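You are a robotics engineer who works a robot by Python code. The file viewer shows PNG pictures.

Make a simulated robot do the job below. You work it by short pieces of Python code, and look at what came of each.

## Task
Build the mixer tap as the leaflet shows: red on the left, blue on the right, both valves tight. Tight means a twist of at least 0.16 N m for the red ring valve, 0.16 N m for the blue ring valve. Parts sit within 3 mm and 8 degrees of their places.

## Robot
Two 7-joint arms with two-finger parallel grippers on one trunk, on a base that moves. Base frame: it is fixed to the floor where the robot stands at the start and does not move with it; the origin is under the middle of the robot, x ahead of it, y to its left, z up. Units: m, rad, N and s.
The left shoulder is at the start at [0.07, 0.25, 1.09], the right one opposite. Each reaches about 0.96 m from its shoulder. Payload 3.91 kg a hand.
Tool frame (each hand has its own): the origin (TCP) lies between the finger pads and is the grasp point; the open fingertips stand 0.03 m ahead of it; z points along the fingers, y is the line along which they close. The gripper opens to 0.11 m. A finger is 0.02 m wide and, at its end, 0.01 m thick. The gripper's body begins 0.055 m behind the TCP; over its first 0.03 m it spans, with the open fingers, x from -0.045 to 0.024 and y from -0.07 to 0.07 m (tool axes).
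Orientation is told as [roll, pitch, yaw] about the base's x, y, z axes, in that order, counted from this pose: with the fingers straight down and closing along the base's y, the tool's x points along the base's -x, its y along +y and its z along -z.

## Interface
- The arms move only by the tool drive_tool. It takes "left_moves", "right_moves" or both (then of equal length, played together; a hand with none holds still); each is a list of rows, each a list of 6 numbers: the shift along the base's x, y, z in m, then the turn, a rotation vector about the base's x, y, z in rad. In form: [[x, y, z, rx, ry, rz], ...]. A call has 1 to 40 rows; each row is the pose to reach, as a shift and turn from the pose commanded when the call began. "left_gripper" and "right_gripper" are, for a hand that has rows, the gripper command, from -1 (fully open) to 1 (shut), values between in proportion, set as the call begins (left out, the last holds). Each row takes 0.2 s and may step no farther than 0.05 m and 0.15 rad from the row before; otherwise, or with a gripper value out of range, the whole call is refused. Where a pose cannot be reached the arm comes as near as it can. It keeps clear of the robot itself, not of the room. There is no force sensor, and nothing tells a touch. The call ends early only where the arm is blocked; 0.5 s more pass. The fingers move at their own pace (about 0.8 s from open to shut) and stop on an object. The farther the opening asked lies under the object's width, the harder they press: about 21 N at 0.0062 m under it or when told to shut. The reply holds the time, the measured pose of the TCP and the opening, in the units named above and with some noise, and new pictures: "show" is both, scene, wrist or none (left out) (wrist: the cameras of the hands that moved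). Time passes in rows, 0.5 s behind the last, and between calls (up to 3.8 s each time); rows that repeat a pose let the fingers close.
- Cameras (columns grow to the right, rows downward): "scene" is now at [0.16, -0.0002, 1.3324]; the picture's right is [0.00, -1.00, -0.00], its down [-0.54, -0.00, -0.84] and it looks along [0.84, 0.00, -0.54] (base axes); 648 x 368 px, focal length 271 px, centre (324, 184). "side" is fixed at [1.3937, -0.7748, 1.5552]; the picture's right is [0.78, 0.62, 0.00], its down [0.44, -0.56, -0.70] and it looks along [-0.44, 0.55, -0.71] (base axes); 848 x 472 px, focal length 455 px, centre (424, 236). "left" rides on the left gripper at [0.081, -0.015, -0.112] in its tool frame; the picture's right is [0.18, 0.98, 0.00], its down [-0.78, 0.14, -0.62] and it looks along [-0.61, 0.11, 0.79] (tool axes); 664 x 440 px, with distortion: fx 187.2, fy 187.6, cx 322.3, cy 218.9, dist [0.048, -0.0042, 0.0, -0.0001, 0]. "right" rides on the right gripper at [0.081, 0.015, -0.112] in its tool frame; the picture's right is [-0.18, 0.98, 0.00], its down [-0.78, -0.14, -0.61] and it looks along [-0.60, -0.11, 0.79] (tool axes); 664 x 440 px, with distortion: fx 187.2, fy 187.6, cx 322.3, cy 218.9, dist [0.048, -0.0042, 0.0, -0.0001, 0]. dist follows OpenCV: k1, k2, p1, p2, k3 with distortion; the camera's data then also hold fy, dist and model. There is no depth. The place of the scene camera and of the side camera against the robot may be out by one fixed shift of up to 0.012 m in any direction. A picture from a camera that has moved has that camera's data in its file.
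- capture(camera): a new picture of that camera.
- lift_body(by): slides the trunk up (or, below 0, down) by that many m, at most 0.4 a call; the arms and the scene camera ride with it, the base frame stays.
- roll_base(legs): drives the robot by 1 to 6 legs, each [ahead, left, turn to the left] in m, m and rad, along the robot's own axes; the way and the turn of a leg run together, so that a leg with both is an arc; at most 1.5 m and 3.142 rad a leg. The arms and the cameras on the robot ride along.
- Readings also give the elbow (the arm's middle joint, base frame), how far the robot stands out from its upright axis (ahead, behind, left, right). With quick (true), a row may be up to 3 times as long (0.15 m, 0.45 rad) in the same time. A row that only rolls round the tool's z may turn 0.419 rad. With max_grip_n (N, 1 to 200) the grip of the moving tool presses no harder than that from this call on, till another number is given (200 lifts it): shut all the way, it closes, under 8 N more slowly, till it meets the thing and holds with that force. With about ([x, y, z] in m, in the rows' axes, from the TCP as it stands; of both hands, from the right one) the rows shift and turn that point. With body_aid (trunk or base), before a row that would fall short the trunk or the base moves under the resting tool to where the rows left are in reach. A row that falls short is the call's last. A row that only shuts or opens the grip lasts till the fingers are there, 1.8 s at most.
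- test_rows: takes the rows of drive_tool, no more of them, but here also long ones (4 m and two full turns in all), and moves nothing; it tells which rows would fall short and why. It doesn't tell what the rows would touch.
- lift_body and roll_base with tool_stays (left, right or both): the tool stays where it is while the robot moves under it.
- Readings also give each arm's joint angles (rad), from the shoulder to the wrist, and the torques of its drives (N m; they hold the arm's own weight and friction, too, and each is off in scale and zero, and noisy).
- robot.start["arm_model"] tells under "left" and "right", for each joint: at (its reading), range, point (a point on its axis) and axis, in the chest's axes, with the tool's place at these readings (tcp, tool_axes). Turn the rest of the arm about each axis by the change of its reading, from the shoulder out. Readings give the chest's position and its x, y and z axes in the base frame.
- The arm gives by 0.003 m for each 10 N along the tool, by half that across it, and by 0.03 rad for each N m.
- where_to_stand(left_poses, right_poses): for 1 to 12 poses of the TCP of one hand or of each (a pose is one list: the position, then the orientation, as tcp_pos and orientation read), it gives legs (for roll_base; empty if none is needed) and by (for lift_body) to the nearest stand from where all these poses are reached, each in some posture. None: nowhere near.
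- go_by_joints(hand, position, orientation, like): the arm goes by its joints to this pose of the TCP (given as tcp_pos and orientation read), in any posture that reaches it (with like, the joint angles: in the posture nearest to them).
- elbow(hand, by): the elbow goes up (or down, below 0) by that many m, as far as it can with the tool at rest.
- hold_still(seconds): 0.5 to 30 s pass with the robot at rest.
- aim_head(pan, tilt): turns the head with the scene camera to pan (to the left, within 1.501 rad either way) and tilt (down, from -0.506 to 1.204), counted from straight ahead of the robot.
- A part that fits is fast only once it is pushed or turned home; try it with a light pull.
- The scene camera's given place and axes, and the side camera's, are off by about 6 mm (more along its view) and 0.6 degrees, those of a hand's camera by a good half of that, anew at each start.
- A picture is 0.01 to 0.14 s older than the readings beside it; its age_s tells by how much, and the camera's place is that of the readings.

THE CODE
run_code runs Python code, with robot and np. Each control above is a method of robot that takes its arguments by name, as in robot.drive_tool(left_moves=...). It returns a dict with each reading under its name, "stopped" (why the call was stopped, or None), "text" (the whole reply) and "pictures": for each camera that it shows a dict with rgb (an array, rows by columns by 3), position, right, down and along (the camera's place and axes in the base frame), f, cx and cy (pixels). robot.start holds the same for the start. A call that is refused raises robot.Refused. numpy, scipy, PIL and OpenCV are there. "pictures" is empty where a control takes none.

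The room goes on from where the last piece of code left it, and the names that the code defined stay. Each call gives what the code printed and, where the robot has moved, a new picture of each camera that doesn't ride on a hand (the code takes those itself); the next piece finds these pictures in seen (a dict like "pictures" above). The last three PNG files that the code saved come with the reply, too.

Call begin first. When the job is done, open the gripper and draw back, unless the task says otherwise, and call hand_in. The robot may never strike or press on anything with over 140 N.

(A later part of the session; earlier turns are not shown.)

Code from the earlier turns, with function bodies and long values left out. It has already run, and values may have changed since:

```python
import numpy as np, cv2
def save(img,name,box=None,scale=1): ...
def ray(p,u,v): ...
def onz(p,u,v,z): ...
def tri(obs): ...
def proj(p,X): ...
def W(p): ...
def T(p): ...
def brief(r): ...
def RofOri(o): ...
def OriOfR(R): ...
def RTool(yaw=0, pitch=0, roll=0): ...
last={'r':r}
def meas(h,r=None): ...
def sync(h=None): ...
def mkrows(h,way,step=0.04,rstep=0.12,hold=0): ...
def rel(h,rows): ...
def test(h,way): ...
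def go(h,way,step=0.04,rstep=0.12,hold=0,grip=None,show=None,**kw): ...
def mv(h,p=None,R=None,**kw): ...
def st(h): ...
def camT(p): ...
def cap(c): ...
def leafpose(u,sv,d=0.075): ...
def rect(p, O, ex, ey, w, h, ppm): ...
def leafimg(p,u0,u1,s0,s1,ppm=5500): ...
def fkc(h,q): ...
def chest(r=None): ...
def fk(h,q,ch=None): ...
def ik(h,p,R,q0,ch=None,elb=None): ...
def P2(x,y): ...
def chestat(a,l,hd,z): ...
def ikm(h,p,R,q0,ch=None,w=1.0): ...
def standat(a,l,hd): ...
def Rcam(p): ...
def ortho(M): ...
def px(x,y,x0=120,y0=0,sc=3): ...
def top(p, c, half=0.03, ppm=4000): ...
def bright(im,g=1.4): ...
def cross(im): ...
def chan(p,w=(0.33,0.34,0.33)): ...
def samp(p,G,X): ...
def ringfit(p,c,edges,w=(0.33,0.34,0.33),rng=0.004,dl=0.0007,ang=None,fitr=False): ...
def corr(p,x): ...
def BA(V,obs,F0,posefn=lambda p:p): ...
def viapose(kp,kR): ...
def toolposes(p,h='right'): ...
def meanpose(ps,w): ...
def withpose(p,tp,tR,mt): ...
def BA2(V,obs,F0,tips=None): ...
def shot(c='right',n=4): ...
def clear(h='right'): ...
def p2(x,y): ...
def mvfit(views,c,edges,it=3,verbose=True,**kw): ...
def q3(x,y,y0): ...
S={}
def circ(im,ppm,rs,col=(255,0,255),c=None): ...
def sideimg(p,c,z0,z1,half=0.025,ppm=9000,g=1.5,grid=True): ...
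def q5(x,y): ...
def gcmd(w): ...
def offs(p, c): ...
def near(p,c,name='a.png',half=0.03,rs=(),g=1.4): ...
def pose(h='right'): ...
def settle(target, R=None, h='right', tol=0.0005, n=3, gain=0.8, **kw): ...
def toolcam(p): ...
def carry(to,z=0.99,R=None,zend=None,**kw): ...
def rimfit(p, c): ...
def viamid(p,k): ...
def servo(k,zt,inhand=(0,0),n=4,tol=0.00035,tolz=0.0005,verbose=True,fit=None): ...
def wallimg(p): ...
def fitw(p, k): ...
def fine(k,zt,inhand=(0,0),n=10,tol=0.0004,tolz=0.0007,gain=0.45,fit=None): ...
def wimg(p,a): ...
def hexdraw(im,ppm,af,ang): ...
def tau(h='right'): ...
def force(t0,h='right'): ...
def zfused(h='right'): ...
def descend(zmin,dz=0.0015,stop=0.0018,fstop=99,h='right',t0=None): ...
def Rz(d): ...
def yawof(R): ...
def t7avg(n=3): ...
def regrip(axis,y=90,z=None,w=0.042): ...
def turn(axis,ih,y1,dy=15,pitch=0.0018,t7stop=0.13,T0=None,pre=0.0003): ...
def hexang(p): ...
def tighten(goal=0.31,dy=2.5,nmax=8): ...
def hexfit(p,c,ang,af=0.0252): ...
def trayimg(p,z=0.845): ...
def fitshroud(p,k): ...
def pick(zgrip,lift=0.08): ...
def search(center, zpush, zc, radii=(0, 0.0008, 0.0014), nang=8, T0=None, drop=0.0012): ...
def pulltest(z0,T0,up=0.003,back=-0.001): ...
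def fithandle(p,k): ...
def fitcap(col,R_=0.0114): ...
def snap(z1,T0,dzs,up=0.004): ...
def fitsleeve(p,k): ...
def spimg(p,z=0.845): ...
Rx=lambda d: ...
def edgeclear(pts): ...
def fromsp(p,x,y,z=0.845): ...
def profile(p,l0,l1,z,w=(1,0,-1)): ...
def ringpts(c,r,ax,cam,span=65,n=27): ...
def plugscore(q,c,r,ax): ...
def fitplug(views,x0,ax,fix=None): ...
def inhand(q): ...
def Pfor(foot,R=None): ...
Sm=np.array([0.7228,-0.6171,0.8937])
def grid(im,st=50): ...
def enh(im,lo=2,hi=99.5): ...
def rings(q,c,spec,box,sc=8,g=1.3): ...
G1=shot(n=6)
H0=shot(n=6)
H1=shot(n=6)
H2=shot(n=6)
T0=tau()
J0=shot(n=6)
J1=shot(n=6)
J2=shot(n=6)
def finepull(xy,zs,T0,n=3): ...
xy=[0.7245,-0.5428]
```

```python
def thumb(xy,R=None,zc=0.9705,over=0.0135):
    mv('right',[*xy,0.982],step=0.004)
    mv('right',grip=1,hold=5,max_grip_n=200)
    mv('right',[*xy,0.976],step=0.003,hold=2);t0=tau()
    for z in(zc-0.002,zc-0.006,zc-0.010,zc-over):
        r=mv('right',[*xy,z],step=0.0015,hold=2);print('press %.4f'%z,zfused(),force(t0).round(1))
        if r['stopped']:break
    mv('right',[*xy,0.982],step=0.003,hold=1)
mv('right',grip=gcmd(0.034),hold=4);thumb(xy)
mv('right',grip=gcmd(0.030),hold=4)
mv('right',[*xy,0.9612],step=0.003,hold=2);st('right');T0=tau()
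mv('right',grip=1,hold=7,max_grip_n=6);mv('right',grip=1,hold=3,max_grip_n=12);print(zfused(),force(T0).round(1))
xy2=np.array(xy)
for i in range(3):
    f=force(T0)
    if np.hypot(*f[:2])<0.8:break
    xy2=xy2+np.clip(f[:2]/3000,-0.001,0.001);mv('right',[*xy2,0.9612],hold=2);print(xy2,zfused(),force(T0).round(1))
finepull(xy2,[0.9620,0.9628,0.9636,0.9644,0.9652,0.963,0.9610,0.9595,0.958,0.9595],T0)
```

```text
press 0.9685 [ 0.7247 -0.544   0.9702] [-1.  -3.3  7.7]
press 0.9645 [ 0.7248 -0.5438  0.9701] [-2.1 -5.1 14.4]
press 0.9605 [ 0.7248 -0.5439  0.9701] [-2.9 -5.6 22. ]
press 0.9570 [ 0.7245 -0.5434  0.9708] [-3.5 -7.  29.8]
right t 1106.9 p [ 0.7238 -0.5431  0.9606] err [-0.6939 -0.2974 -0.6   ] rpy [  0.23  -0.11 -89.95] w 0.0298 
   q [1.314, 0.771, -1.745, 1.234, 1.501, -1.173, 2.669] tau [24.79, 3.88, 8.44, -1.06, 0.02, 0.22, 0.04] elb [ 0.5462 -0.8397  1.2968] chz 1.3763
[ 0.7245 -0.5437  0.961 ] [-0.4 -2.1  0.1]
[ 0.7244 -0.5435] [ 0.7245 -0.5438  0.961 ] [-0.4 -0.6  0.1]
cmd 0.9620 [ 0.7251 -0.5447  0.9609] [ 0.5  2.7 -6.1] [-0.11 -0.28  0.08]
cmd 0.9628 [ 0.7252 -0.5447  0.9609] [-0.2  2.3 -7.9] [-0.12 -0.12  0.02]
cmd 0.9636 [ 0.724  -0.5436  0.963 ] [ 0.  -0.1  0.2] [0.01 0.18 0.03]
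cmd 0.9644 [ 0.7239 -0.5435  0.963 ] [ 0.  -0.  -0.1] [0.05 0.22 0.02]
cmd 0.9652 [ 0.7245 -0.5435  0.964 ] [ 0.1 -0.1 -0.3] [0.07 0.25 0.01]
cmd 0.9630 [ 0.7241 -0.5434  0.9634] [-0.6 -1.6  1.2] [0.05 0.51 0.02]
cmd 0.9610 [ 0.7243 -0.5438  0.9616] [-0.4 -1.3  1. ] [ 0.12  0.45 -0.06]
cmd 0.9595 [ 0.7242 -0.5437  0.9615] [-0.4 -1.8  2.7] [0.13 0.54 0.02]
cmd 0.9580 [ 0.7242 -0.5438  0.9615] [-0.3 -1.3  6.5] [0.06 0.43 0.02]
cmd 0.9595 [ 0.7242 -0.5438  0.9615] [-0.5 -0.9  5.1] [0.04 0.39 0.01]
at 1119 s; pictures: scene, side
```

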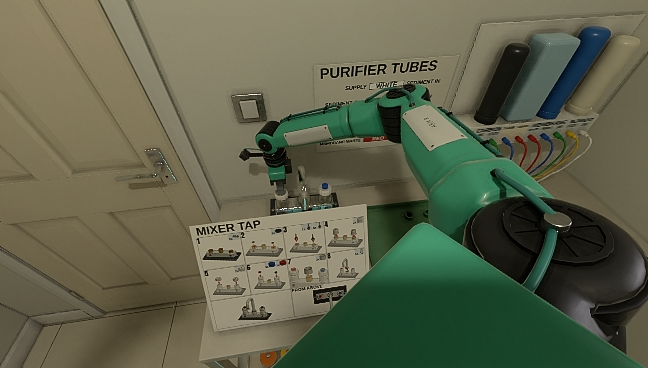

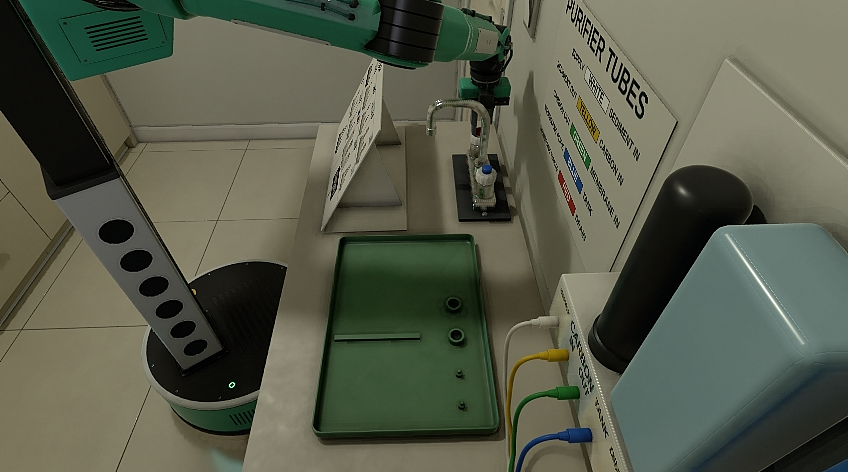

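```python
def regrip_pull(xy,zg=0.9612,zs=(0.0008,0.0016,0.0024,0.0032,0.004),stopat=-99):
    mv('right',[*xy,zg],step=0.003,hold=2);t0=tau();print('open',zfused())
    mv('right',grip=1,hold=7,max_grip_n=6);mv('right',grip=1,hold=3,max_grip_n=12);print('shut',zfused(),force(t0).round(1))
    x2=np.array(xy,float)
    for i in range(3):
        f=force(t0)
        if np.hypot(*f[:2])<0.8:break
        x2=x2+np.clip(f[:2]/3000,-0.001,0.001);mv('right',[*x2,zg],hold=2);print(x2,zfused(),force(t0).round(1))
    for dz in zs:
        mv('right',[*x2,zg+dz],hold=2,step=0.002);P=zfused();f=force(t0);print('cmd %.4f'%(zg+dz),P,f.round(1),tau()[4:],last['r']['chest position'][2])
        if f[2]<stopat:break
    return x2,t0
mv('right',grip=gcmd(0.030),hold=4,max_grip_n=200)
mv('right',[0.7245,-0.5435,0.975],step=0.003,hold=10)
xy2,T0=regrip_pull([0.7245,-0.5435])
finepull(xy2,[0.963,0.9610,0.9595,0.958,0.9595],T0)
```

```text
open [ 0.724  -0.5443  0.9608]
shut [ 0.7239 -0.544   0.9606] [0.5 1.5 0.9]
[ 0.7247 -0.543 ] [ 0.7234 -0.5432  0.9603] [-0.9 -1.2 -1.3]
[ 0.7244 -0.5434] [ 0.7234 -0.5432  0.9603] [-0.4  0.1 -1.8]
cmd 0.9620 [ 0.7234 -0.5433  0.9604] [-0.5  1.3 -4.3] [-0.14  0.01 -0.02] 1.3763
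cmd 0.9628 [ 0.7238 -0.5429  0.9645] [-0.9 -1.4  1.5] [ 0.06  0.45 -0.03] 1.3762
cmd 0.9636 [ 0.7237 -0.5433  0.964 ] [-0.5 -0.1  1.2] [-0.06  0.25  0.04] 1.3761
cmd 0.9644 [ 0.725  -0.5436  0.9633] [ 0.  -0.1  0.4] [0.05 0.18 0.02] 1.3761
cmd 0.9652 [ 0.7241 -0.5442  0.9655] [-0.   0.1  0.5] [ 0.05  0.12 -0.02] 1.3761
cmd 0.9630 [ 0.7245 -0.5439  0.9618] [-0.2 -0.2  0.8] [0.01 0.19 0.03]
cmd 0.9610 [ 0.7246 -0.5438  0.9599] [-0.3  0.4  0.6] [-0.07  0.13  0.04]
cmd 0.9595 [ 0.7247 -0.5435  0.9598] [ 0.1 -0.6  2.9] [ 0.09  0.22 -0.01]
cmd 0.9580 [ 0.7246 -0.5435  0.9597] [-0.2 -0.5  5.3] [0.05 0.28 0.02]
cmd 0.9595 [ 0.7244 -0.5441  0.96  ] [-0.3 -0.3  3.5] [0.   0.26 0.01]
at 1139 s; pictures: scene, side
```

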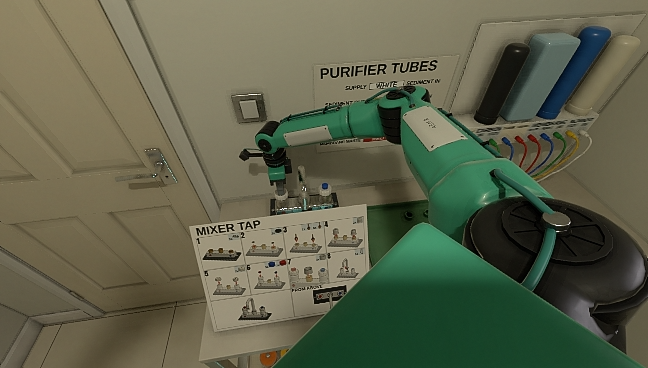

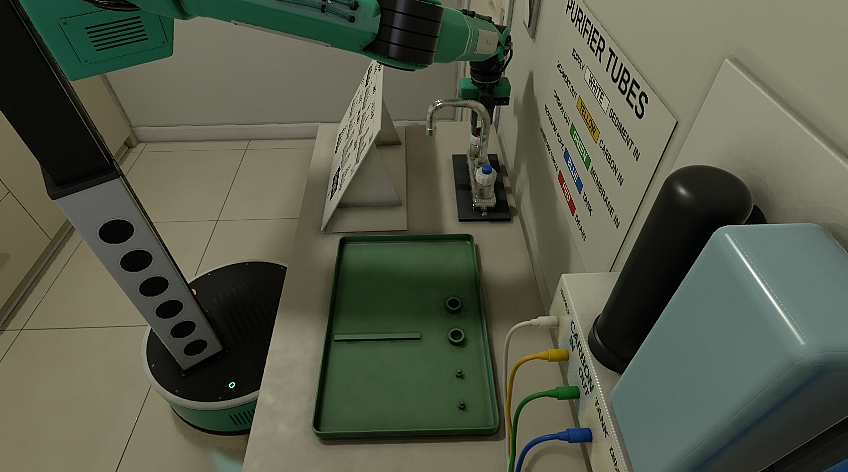

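```python
mv('right',[*xy2,0.9600],hold=1)
mv('right',grip=gcmd(0.034),hold=5,max_grip_n=200)
thumb([0.7245,-0.5432],over=0.010)
mv('right',[0.715,-0.535,1.01],grip=gcmd(0.06),step=0.01,hold=3)
K0=shot(n=6);print(fitcap('r',0.011)(K0,[*S['r'][:2],0.9385]))
way=[([0.70,-0.535,1.13],None),([0.68,-0.617,1.13],RTool(0))]
print(test('right',way+[([0.69,-0.71,1.13],RTool(90)),([0.7215,-0.6921,1.0],None),([0.7215,-0.6921,0.96],None)]))
go('right',way,step=0.025,rstep=0.1,hold=2,grip=-1);st('right');print(clear())
K1=shot(n=6)
save(bright(K0['rgb'],1.3),'a.png',(230,60,430,260),4);save(bright(K1['rgb'],1.3),'b.png',(150,0,500,280),4)
```

```text
press 0.9685 [ 0.7248 -0.5433  0.9705] [ 0.  -0.4  6.4]
press 0.9645 [ 0.7249 -0.5432  0.9705] [-0.9 -2.6 14.9]
press 0.9605 [ 0.7248 -0.5431  0.9705] [-2.4 -4.4 21.2]
press 0.9605 [ 0.7249 -0.5431  0.9704] [-2.7 -4.7 22.1]
[ 0.7242 -0.541   0.9385]
every row is in reach
right t 1157.7 p [ 0.6804 -0.6174  1.1288] err [ 0.4321 -0.4403 -1.2   ] rpy [-0.11  0.23  0.35] w 0.1099 
   q [1.573, 1.082, -1.712, 1.667, 1.559, -1.429, 1.183] tau [19.61, 1.34, 9.97, -1.35, 0.11, 0.1, 0.05] elb [ 0.5231 -0.9527  1.3708] chz 1.3759
0.2781349822991501
at 1158 s; pictures: scene, side, a.png, b.png
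```

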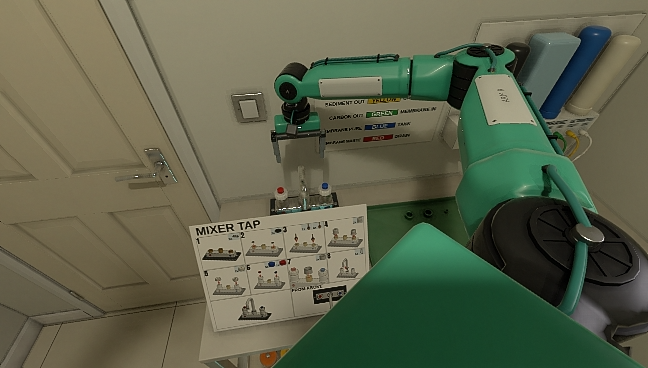

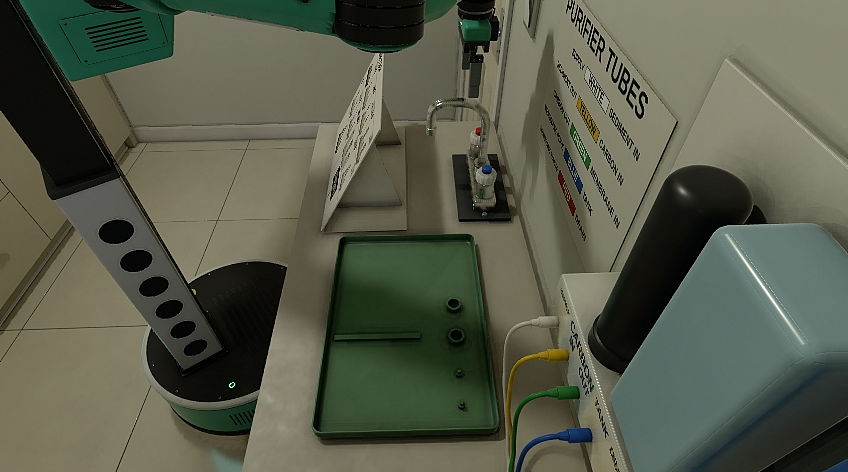

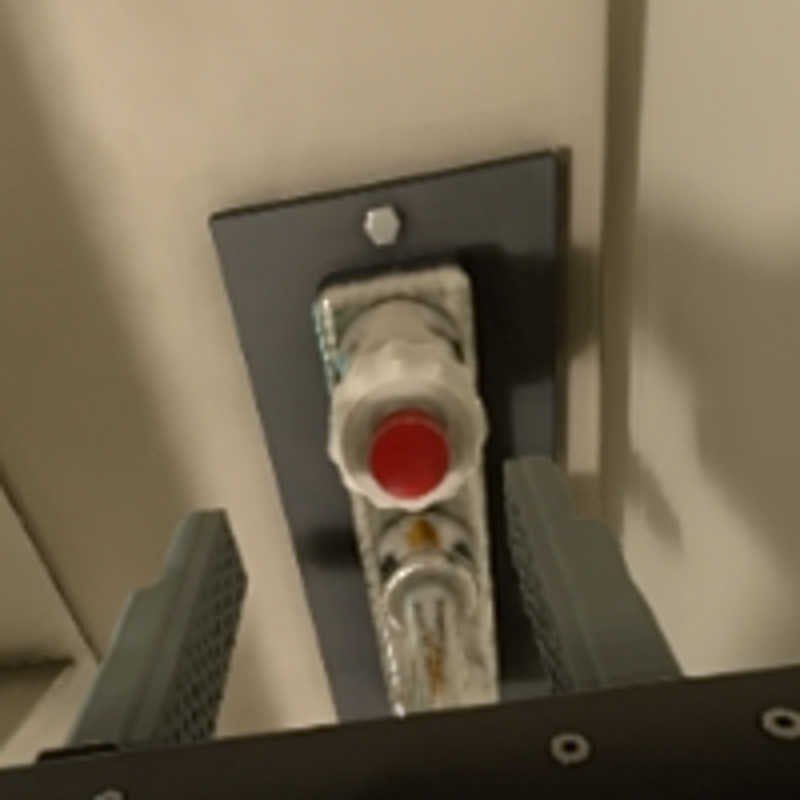

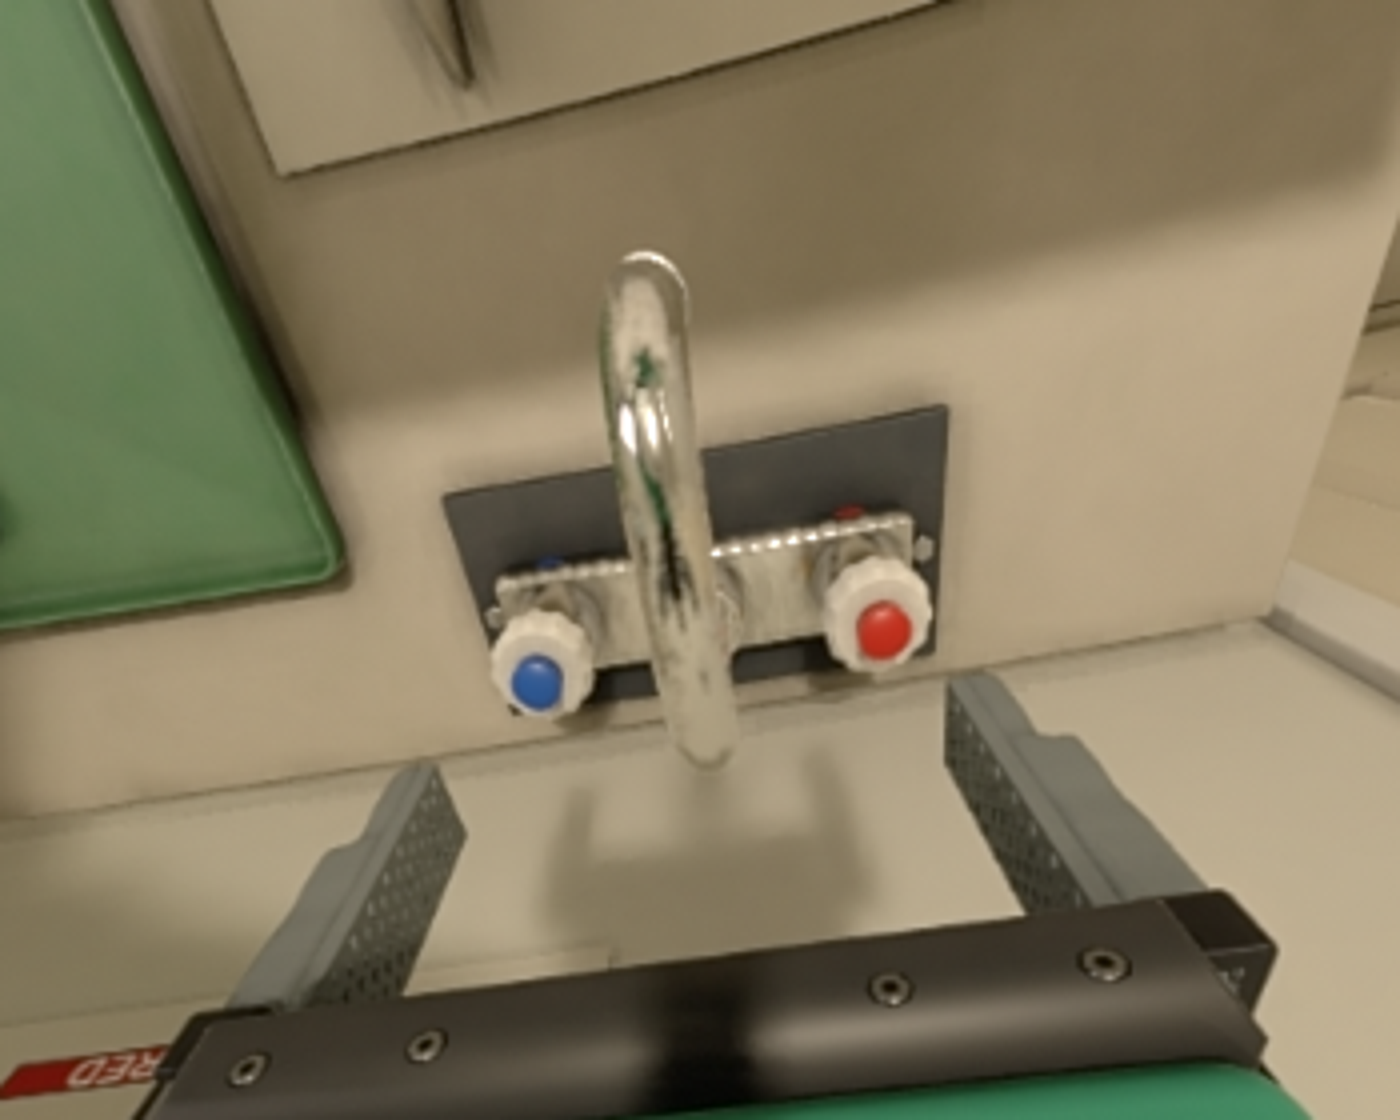

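```python
im=np.ascontiguousarray(bright(top(K1,[0.67,-0.617,1.0505],0.08,4500),1.3))
def topxy(X,c,half,ppm): return (int(round((c[1]+half-X[1])*ppm)),int(round((c[0]+half-X[0])*ppm)))
for t in np.arange(0,0.13,0.01):
    for o in(-0.0105,0.0105):
        X=Sm+Rz(-0.9)@np.array([-t,o,0]);cv2.circle(im,topxy(X,[0.67,-0.617],0.08,4500),2,(255,0,255),-1)
save(im,'a.png')
ims=[]
for q in(G1,K0,K1):
    for z,rs in((0.9385,(0.011,)),(0.928,(0.019,))):
        ims.append(circ(cross(bright(top(q,[0.7243,-0.5428,z],0.028,7500),1.3)),7500,rs))
save(np.vstack([np.hstack(ims[0::2]),np.hstack(ims[1::2])]),'b.png')
print(fitcap('r',0.011)(K1,[*S['r'][:2],0.9385]),fitcap('b',0.011)(K1,[*S['b'][:2],0.9385]))
```

```text
[ 0.7245 -0.5429  0.9385] [ 0.7213 -0.6925  0.9385]
at 1158 s; pictures: a.png, b.png
```

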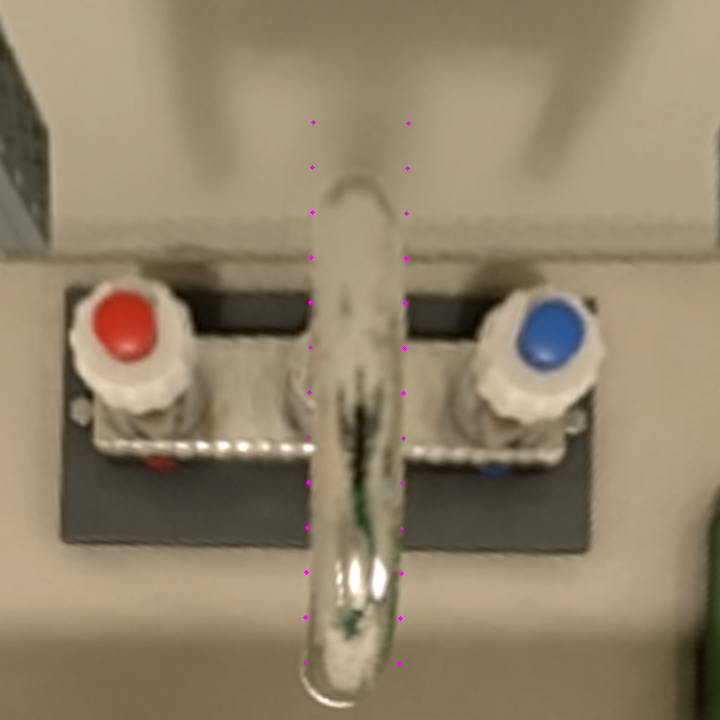

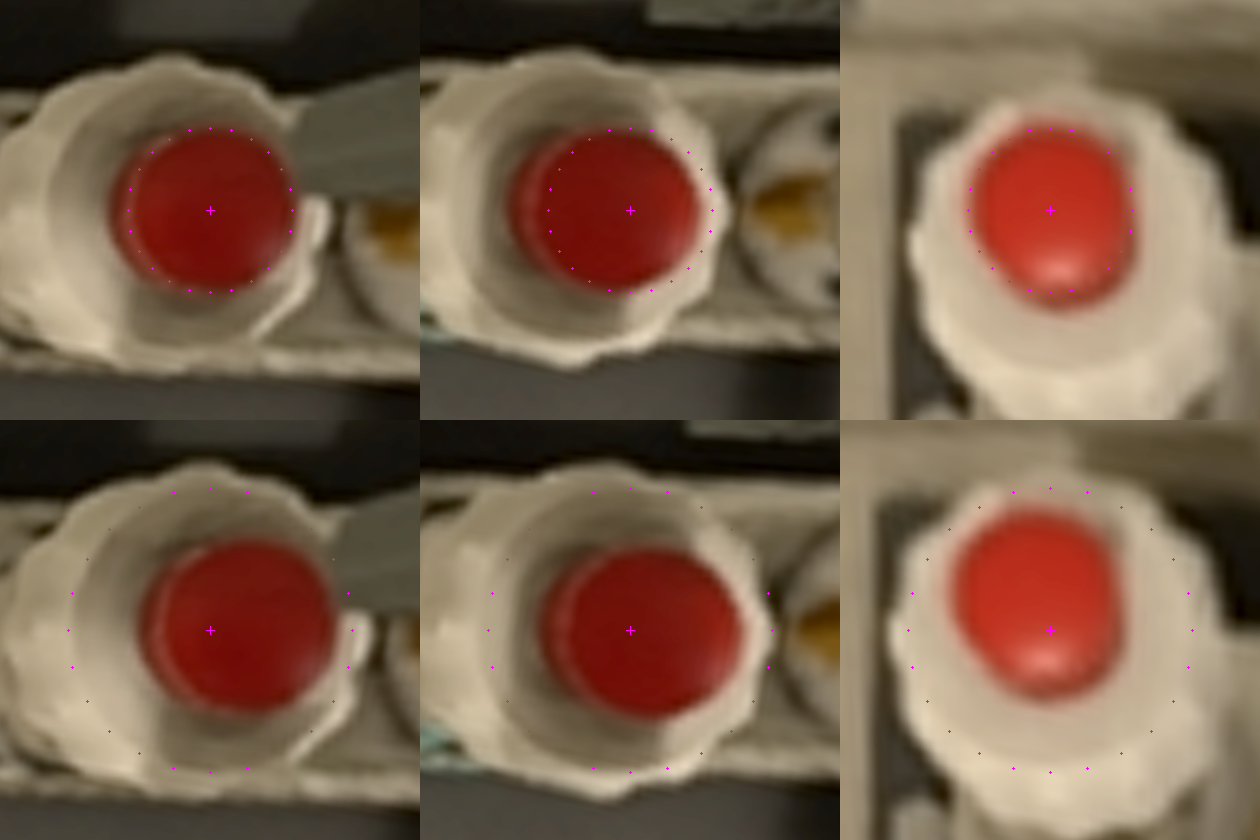

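```python
ims=[]
for q in(G1,K0):
    row=[]
    for c,half in(([0.7243,-0.5428,0.928],0.028),([0.7243,-0.498,0.835],0.028),([0.7243,-0.53,0.866],0.028)):
        row.append(circ(cross(enh(top(q,c,half,9000))),9000,(0.019,)))
    ims.append(np.hstack(row))
save(np.vstack(ims),'a.png');print(G1['P'],G1['tp'],K0['P'],K0['tp'],K0['cp'])
```

```text
[ 0.6999 -0.5427  1.0097] [ 0.6991 -0.5423  1.0097] [ 0.7145 -0.5349  1.0093] [ 0.7136 -0.5348  1.0093] [ 0.715 -0.535  1.01 ]
at 1158 s; pictures: a.png
```

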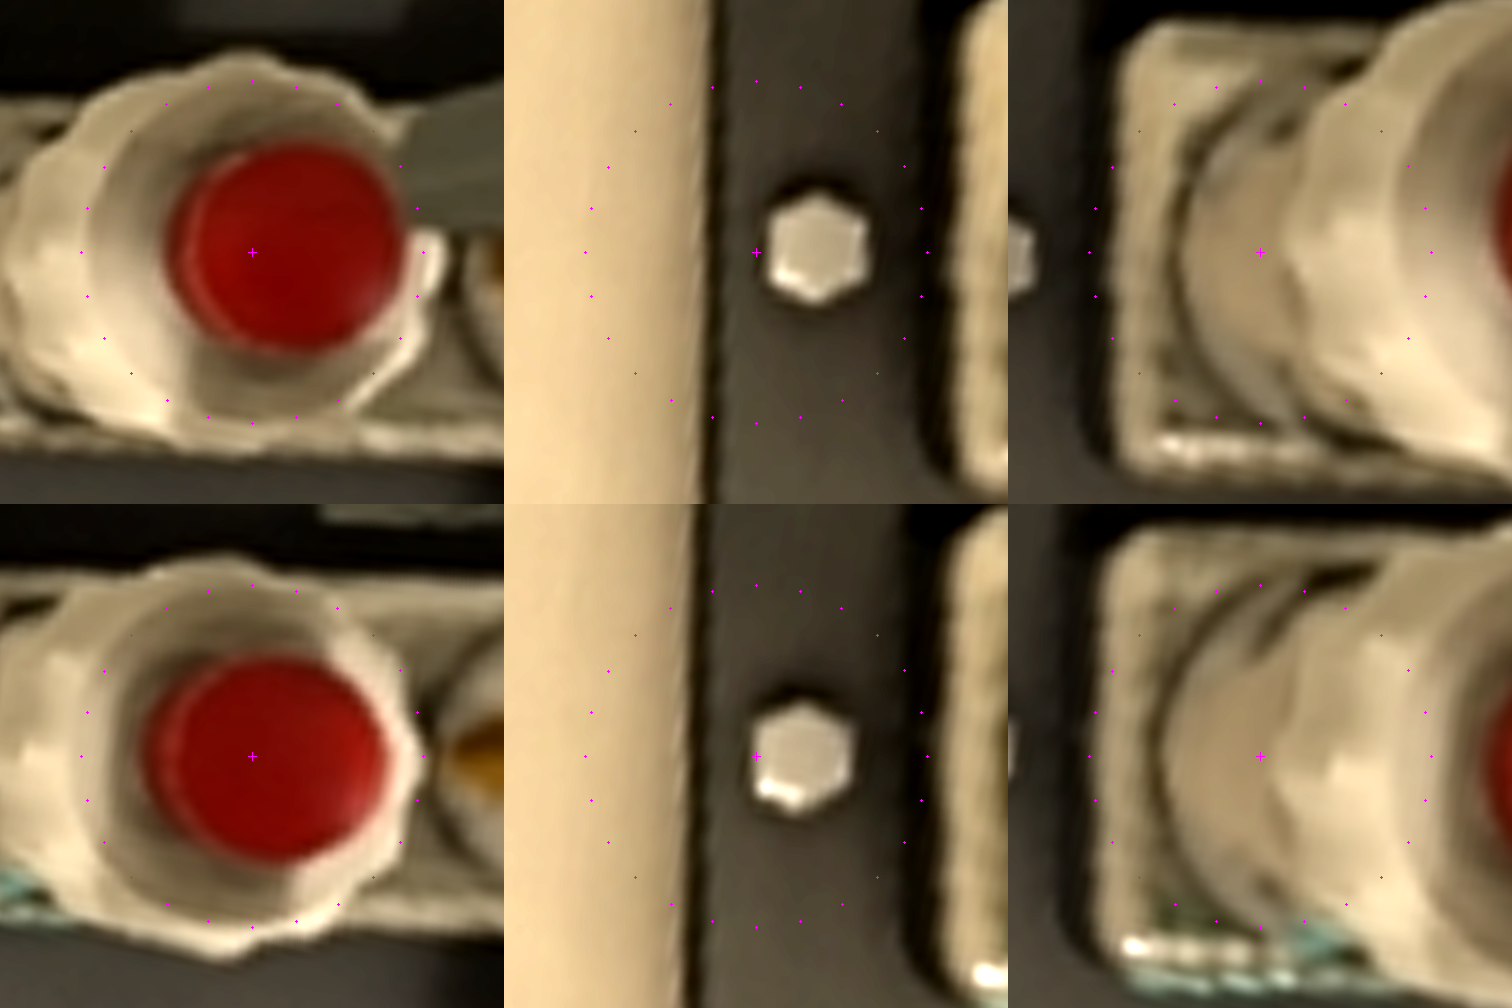

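```python
go('right',[([0.69,-0.71,1.13],RTool(90))],step=0.025,rstep=0.1,hold=1,grip=gcmd(0.06))
go('right',[([0.71,-0.697,1.01],None)],step=0.015,hold=3);st('right');print(clear())
K2=shot(n=6);cb=fitcap('b',0.011)(K2,[*S['b'][:2],0.9385]);print(cb)
save(bright(K2['rgb'],1.3),'a.png',(230,60,430,260),4)
```

```text
right t 1164.4 p [ 0.7098 -0.6963  1.0093] err [-0.2405  0.7247 -0.7   ] rpy [ 0.23  0.   90.19] w 0.0594 
   q [1.314, 1.143, -1.7, 1.518, 1.478, -1.203, -0.569] tau [18.42, 5.59, 9.19, -0.88, 0.07, 0.15, 0.02] elb [ 0.5084 -0.9788  1.34  ] chz 1.3857
0.2139561634717776
[ 0.7214 -0.6927  0.9385]
at 1164 s; pictures: scene, side, a.png
```

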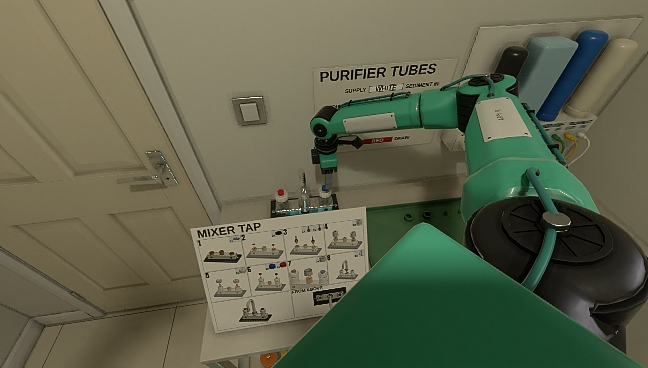

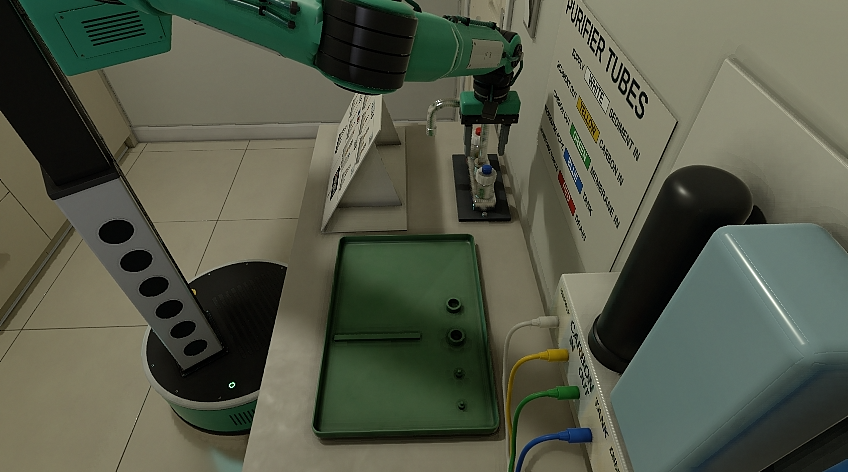

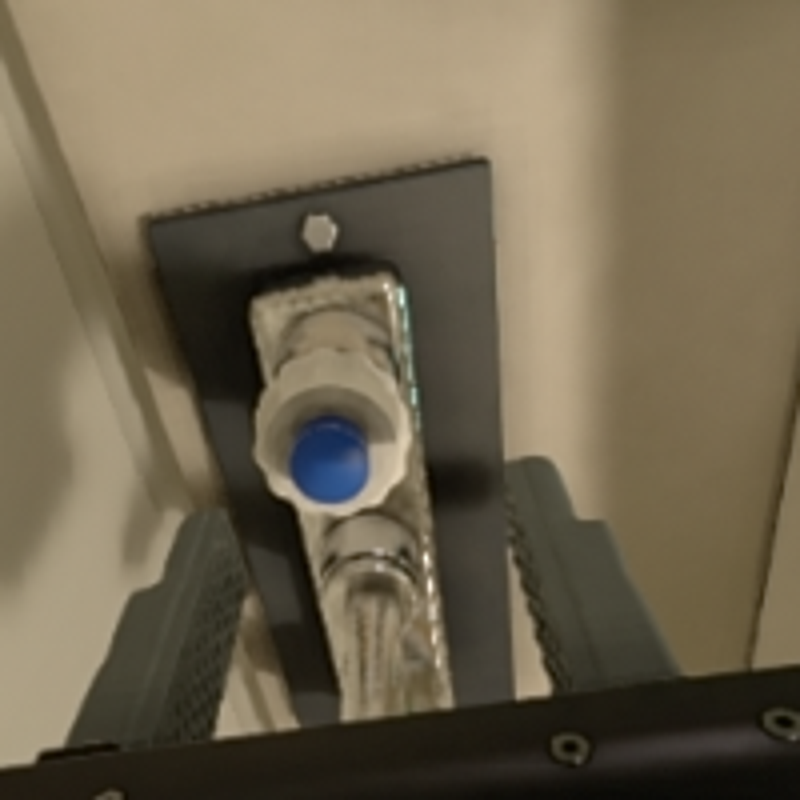

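```python
mv('right',[0.7215,-0.6925,0.99],grip=1,step=0.01,hold=4)
thumb([0.7215,-0.6925],over=0.012)
mv('right',[0.712,-0.70,1.01],grip=gcmd(0.06),step=0.01,hold=4)
K3=shot(n=6);print(fitcap('b',0.011)(K3,[*S['b'][:2],0.9385]))
save(np.hstack([bright(q['rgb'],1.3)[100:250,250:400] for q in(K2,K3)]),'a.png',None,5)
```

```text
press 0.9685 [ 0.7207 -0.6933  0.9713] [-0.4 -1.   6.7]
press 0.9645 [ 0.7207 -0.6931  0.9713] [-1.7 -2.9 15.5]
press 0.9605 [ 0.7206 -0.6925  0.9716] [-2.7 -4.4 22.2]
press 0.9585 [ 0.7207 -0.6923  0.9716] [-2.4 -3.4 25.8]
[ 0.7214 -0.6925  0.9385]
at 1177 s; pictures: scene, side, a.png
```

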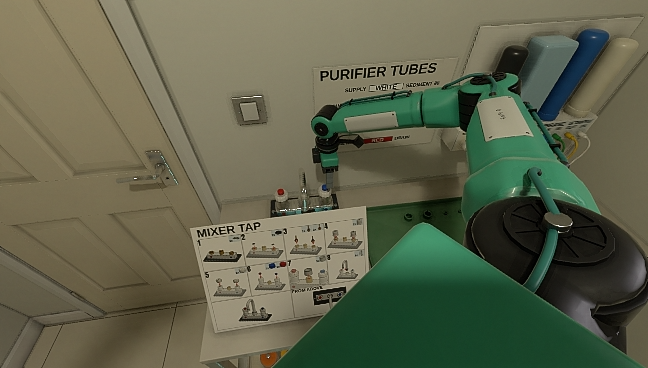

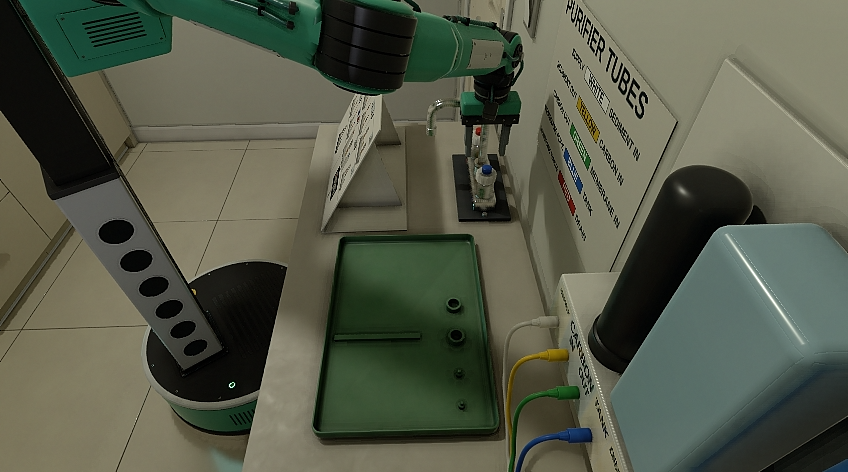

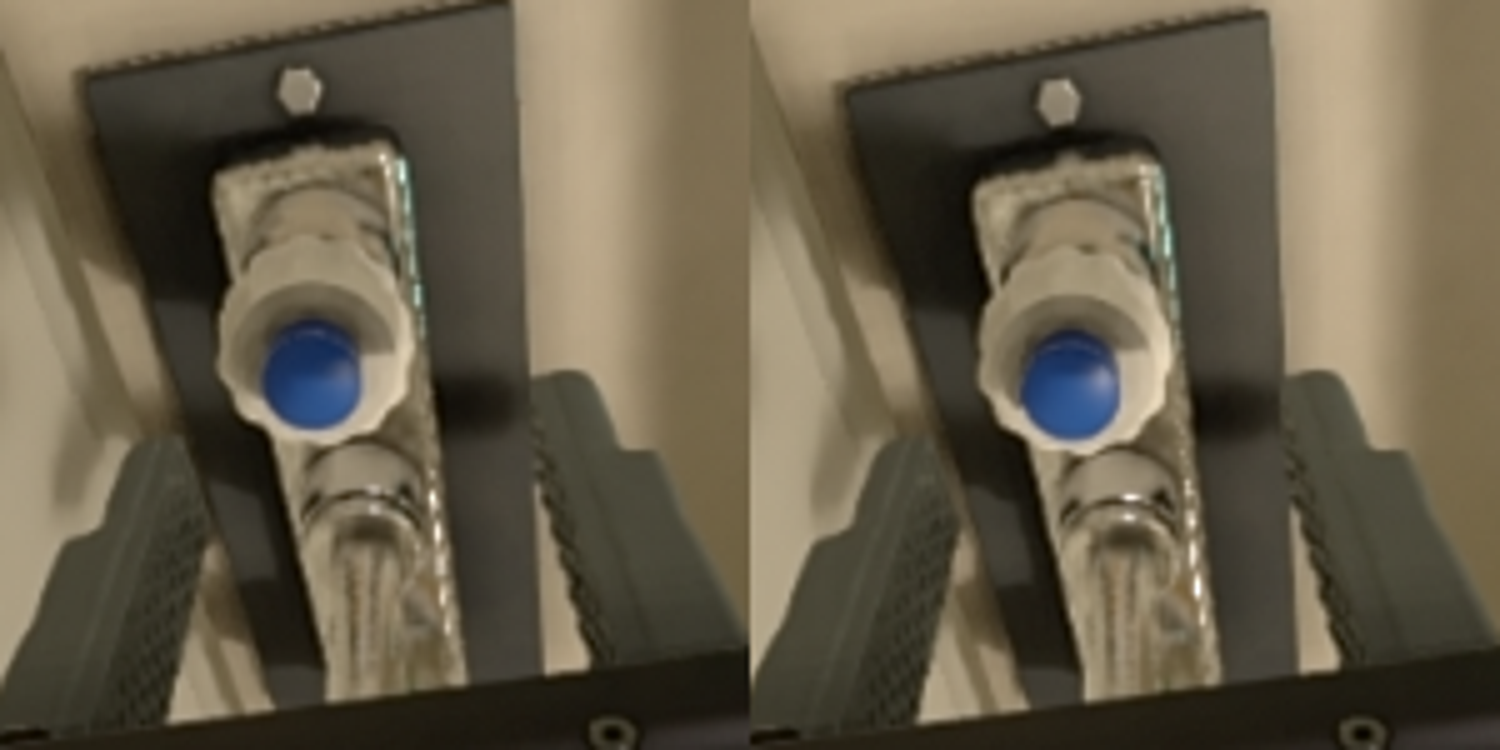

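```python
Rl=Rx(45)@RTool(90)
way=[([0.70,-0.73,1.02],None),([0.67,-0.80,1.02],None),([0.66,-0.80,1.0],Rl),([0.655,-0.755,0.925],None)]
print(test('right',way))
go('right',way,step=0.02,rstep=0.08,hold=3,grip=gcmd(0.01));st('right');print(clear())
K4=shot(n=8);print(K4['position'])
save(bright(K4['rgb'][::-1,::-1],1.3),'a.png',(150,170,500,400),4)
save(np.hstack([sideimg(K4,[*S['b'][:2],0],0.85,0.955,0.035,7500,1.3),sideimg(K4,[*Sm[:2],0],0.85,0.955,0.035,7500,1.3),sideimg(K4,[*S['r'][:2],0],0.85,0.955,0.035,7500,1.3)]),'b.png')
```

```text
every row is in reach
right t 1182.1 p [ 0.6539 -0.7551  0.9236] err [-1.1156 -0.0756 -1.4   ] rpy [  0.23 -44.81  90.25] w 0.0105 
   q [0.899, 1.353, -1.665, 1.461, 2.723, -0.579, -1.826] tau [11.58, 14.23, 7.09, -1.14, 0.28, 0.0, 0.08] elb [ 0.446  -1.0584  1.3182] chz 1.3841
0.19962678888871557
[ 0.6401 -0.8976  0.9485]
at 1182 s; pictures: scene, side, a.png, b.png
```

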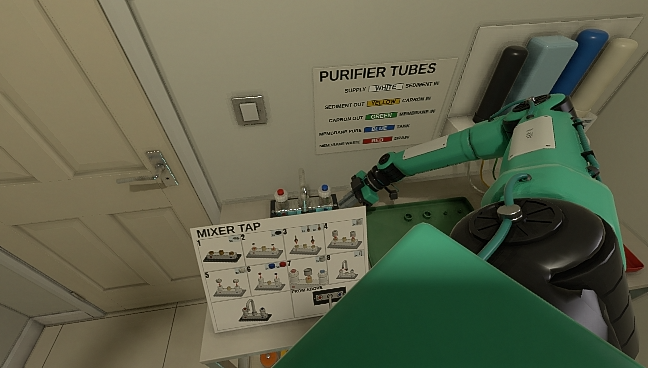

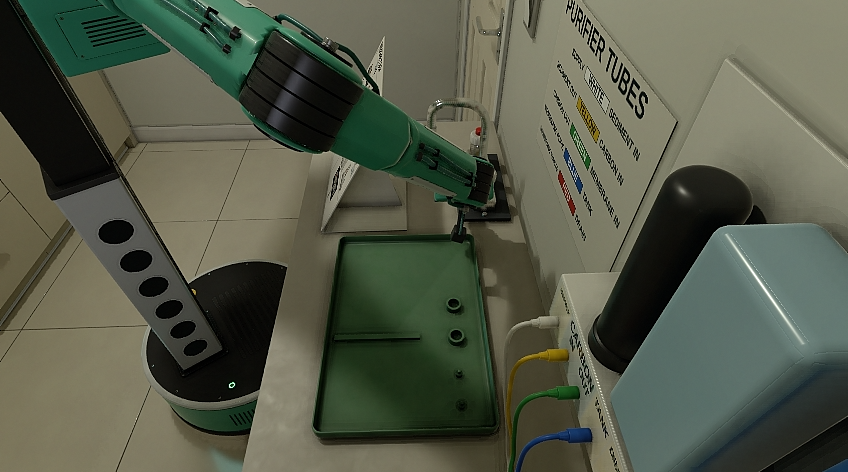

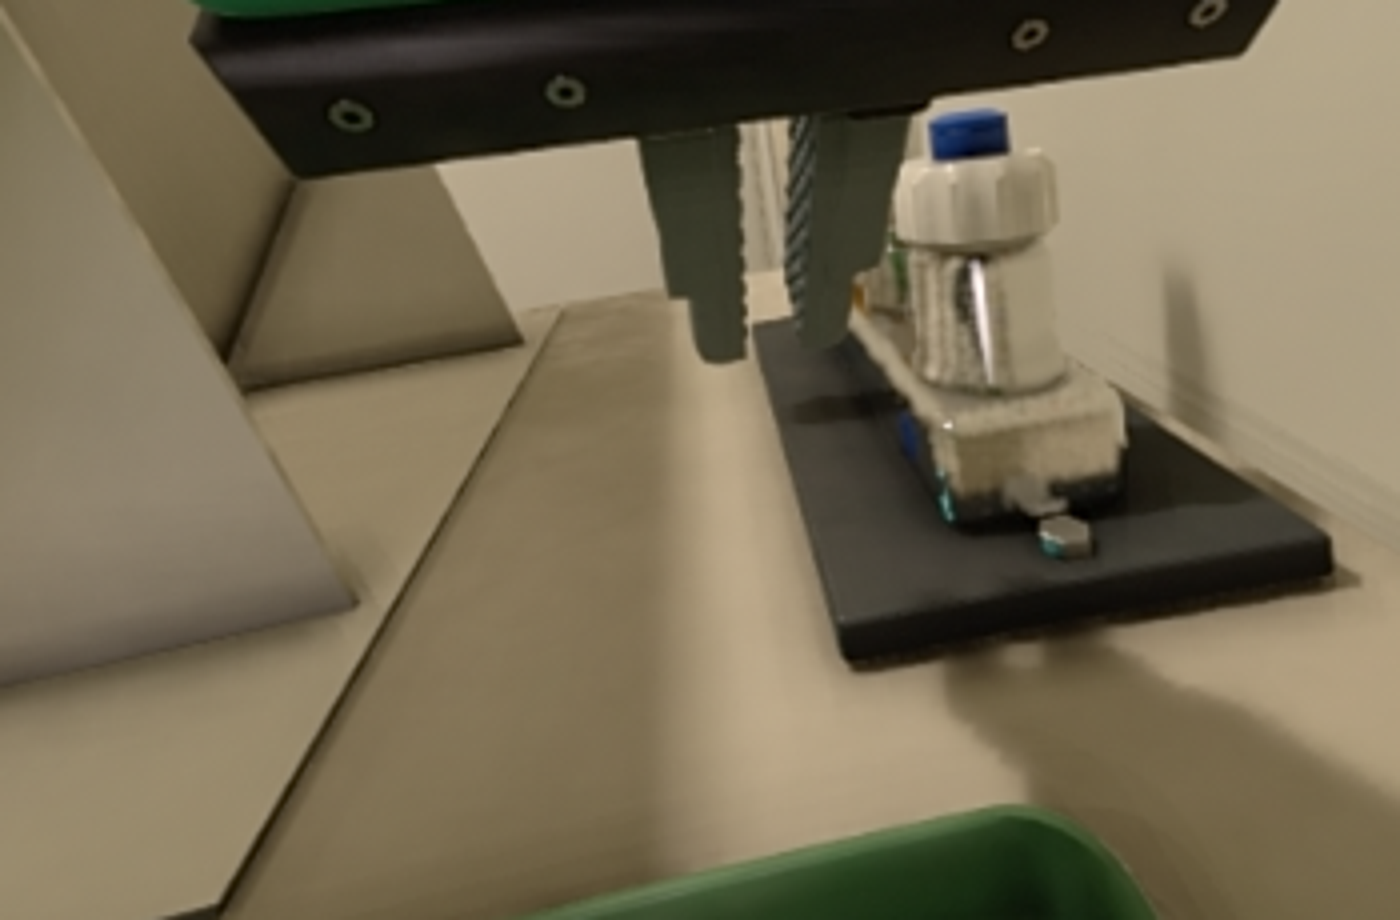

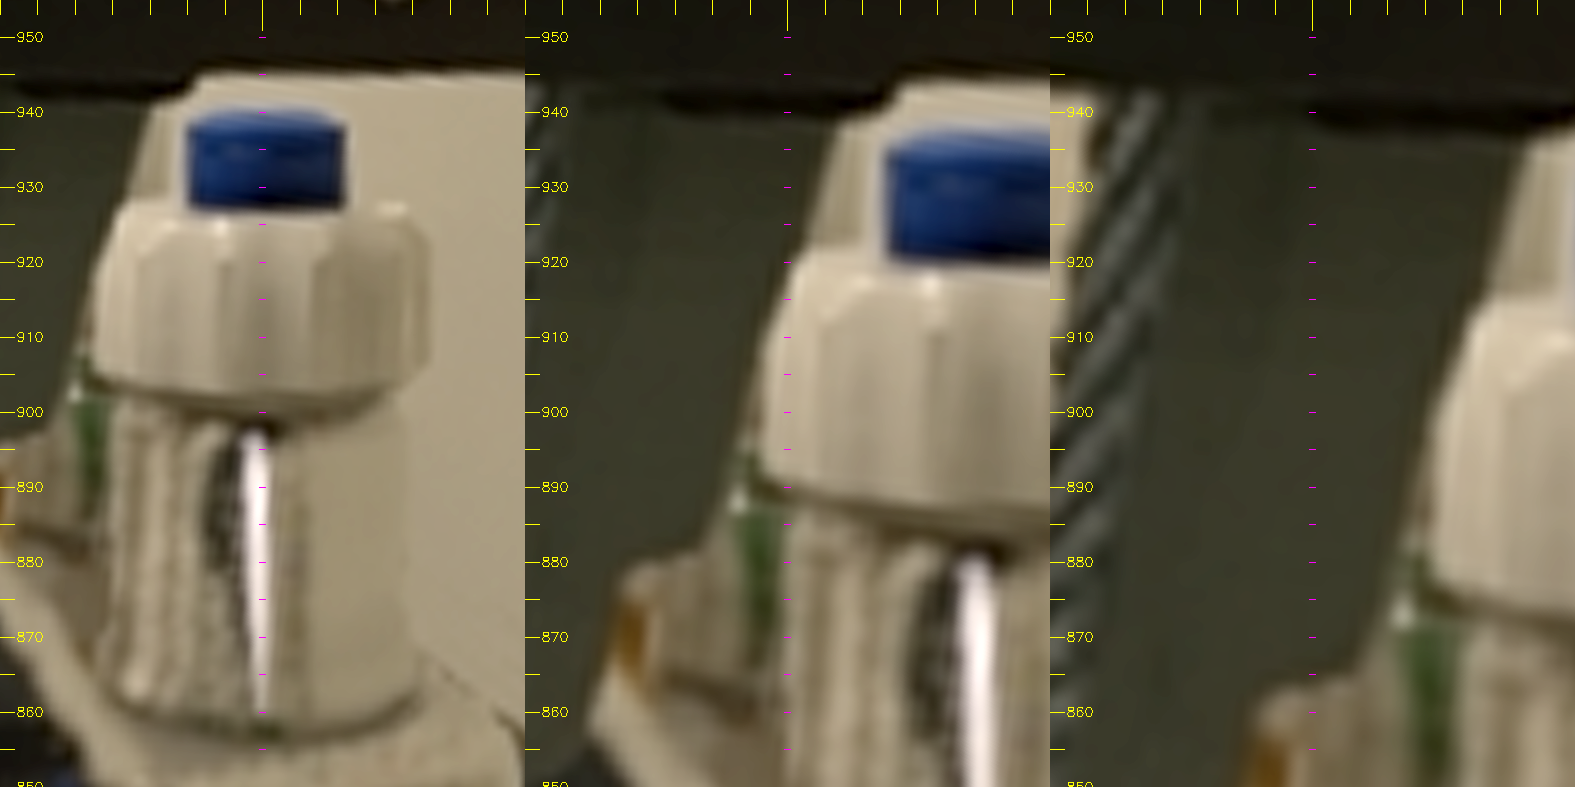

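```python
Rl2=Rz(-30)@Rl
way=[([0.65,-0.77,0.94],None),([0.65,-0.76,0.94],Rl2)]
print(test('right',way+[([0.655,-0.735,0.935],None)]))
go('right',way,step=0.015,rstep=0.08,hold=1)
mv('right',grip=-1,hold=4)
mv('right',[0.655,-0.735,0.935],step=0.01,hold=4);st('right');print(clear())
K5=shot(n=8);print(K5['position'])
save(bright(K5['rgb'][::-1,::-1],1.3),'a.png',(180,170,500,380),4.5)
save(np.hstack([sideimg(K5,[*S['r'][:2],0],0.85,0.955,0.035,7500,1.3),sideimg(K5,[*Sm[:2],0],0.85,0.955,0.035,7500,1.3),sideimg(K5,[*S['b'][:2],0],0.85,0.955,0.035,7500,1.3)]),'b.png')
```

```text
every row is in reach
right t 1187.8 p [ 0.6547 -0.7349  0.9352] err [-0.2944  0.133   0.2   ] rpy [  0.4  -44.75  59.94] w 0.11 
   q [1.037, 1.396, -1.859, 1.712, 2.484, -0.005, -1.183] tau [9.71, 11.59, 7.39, -0.09, 0.06, 0.41, 0.02] elb [ 0.4386 -1.0661  1.3372] chz 1.3844
0.12838663100838643
[ 0.5709 -0.8506  0.9597]
at 1188 s; pictures: scene, side, a.png, b.png
```

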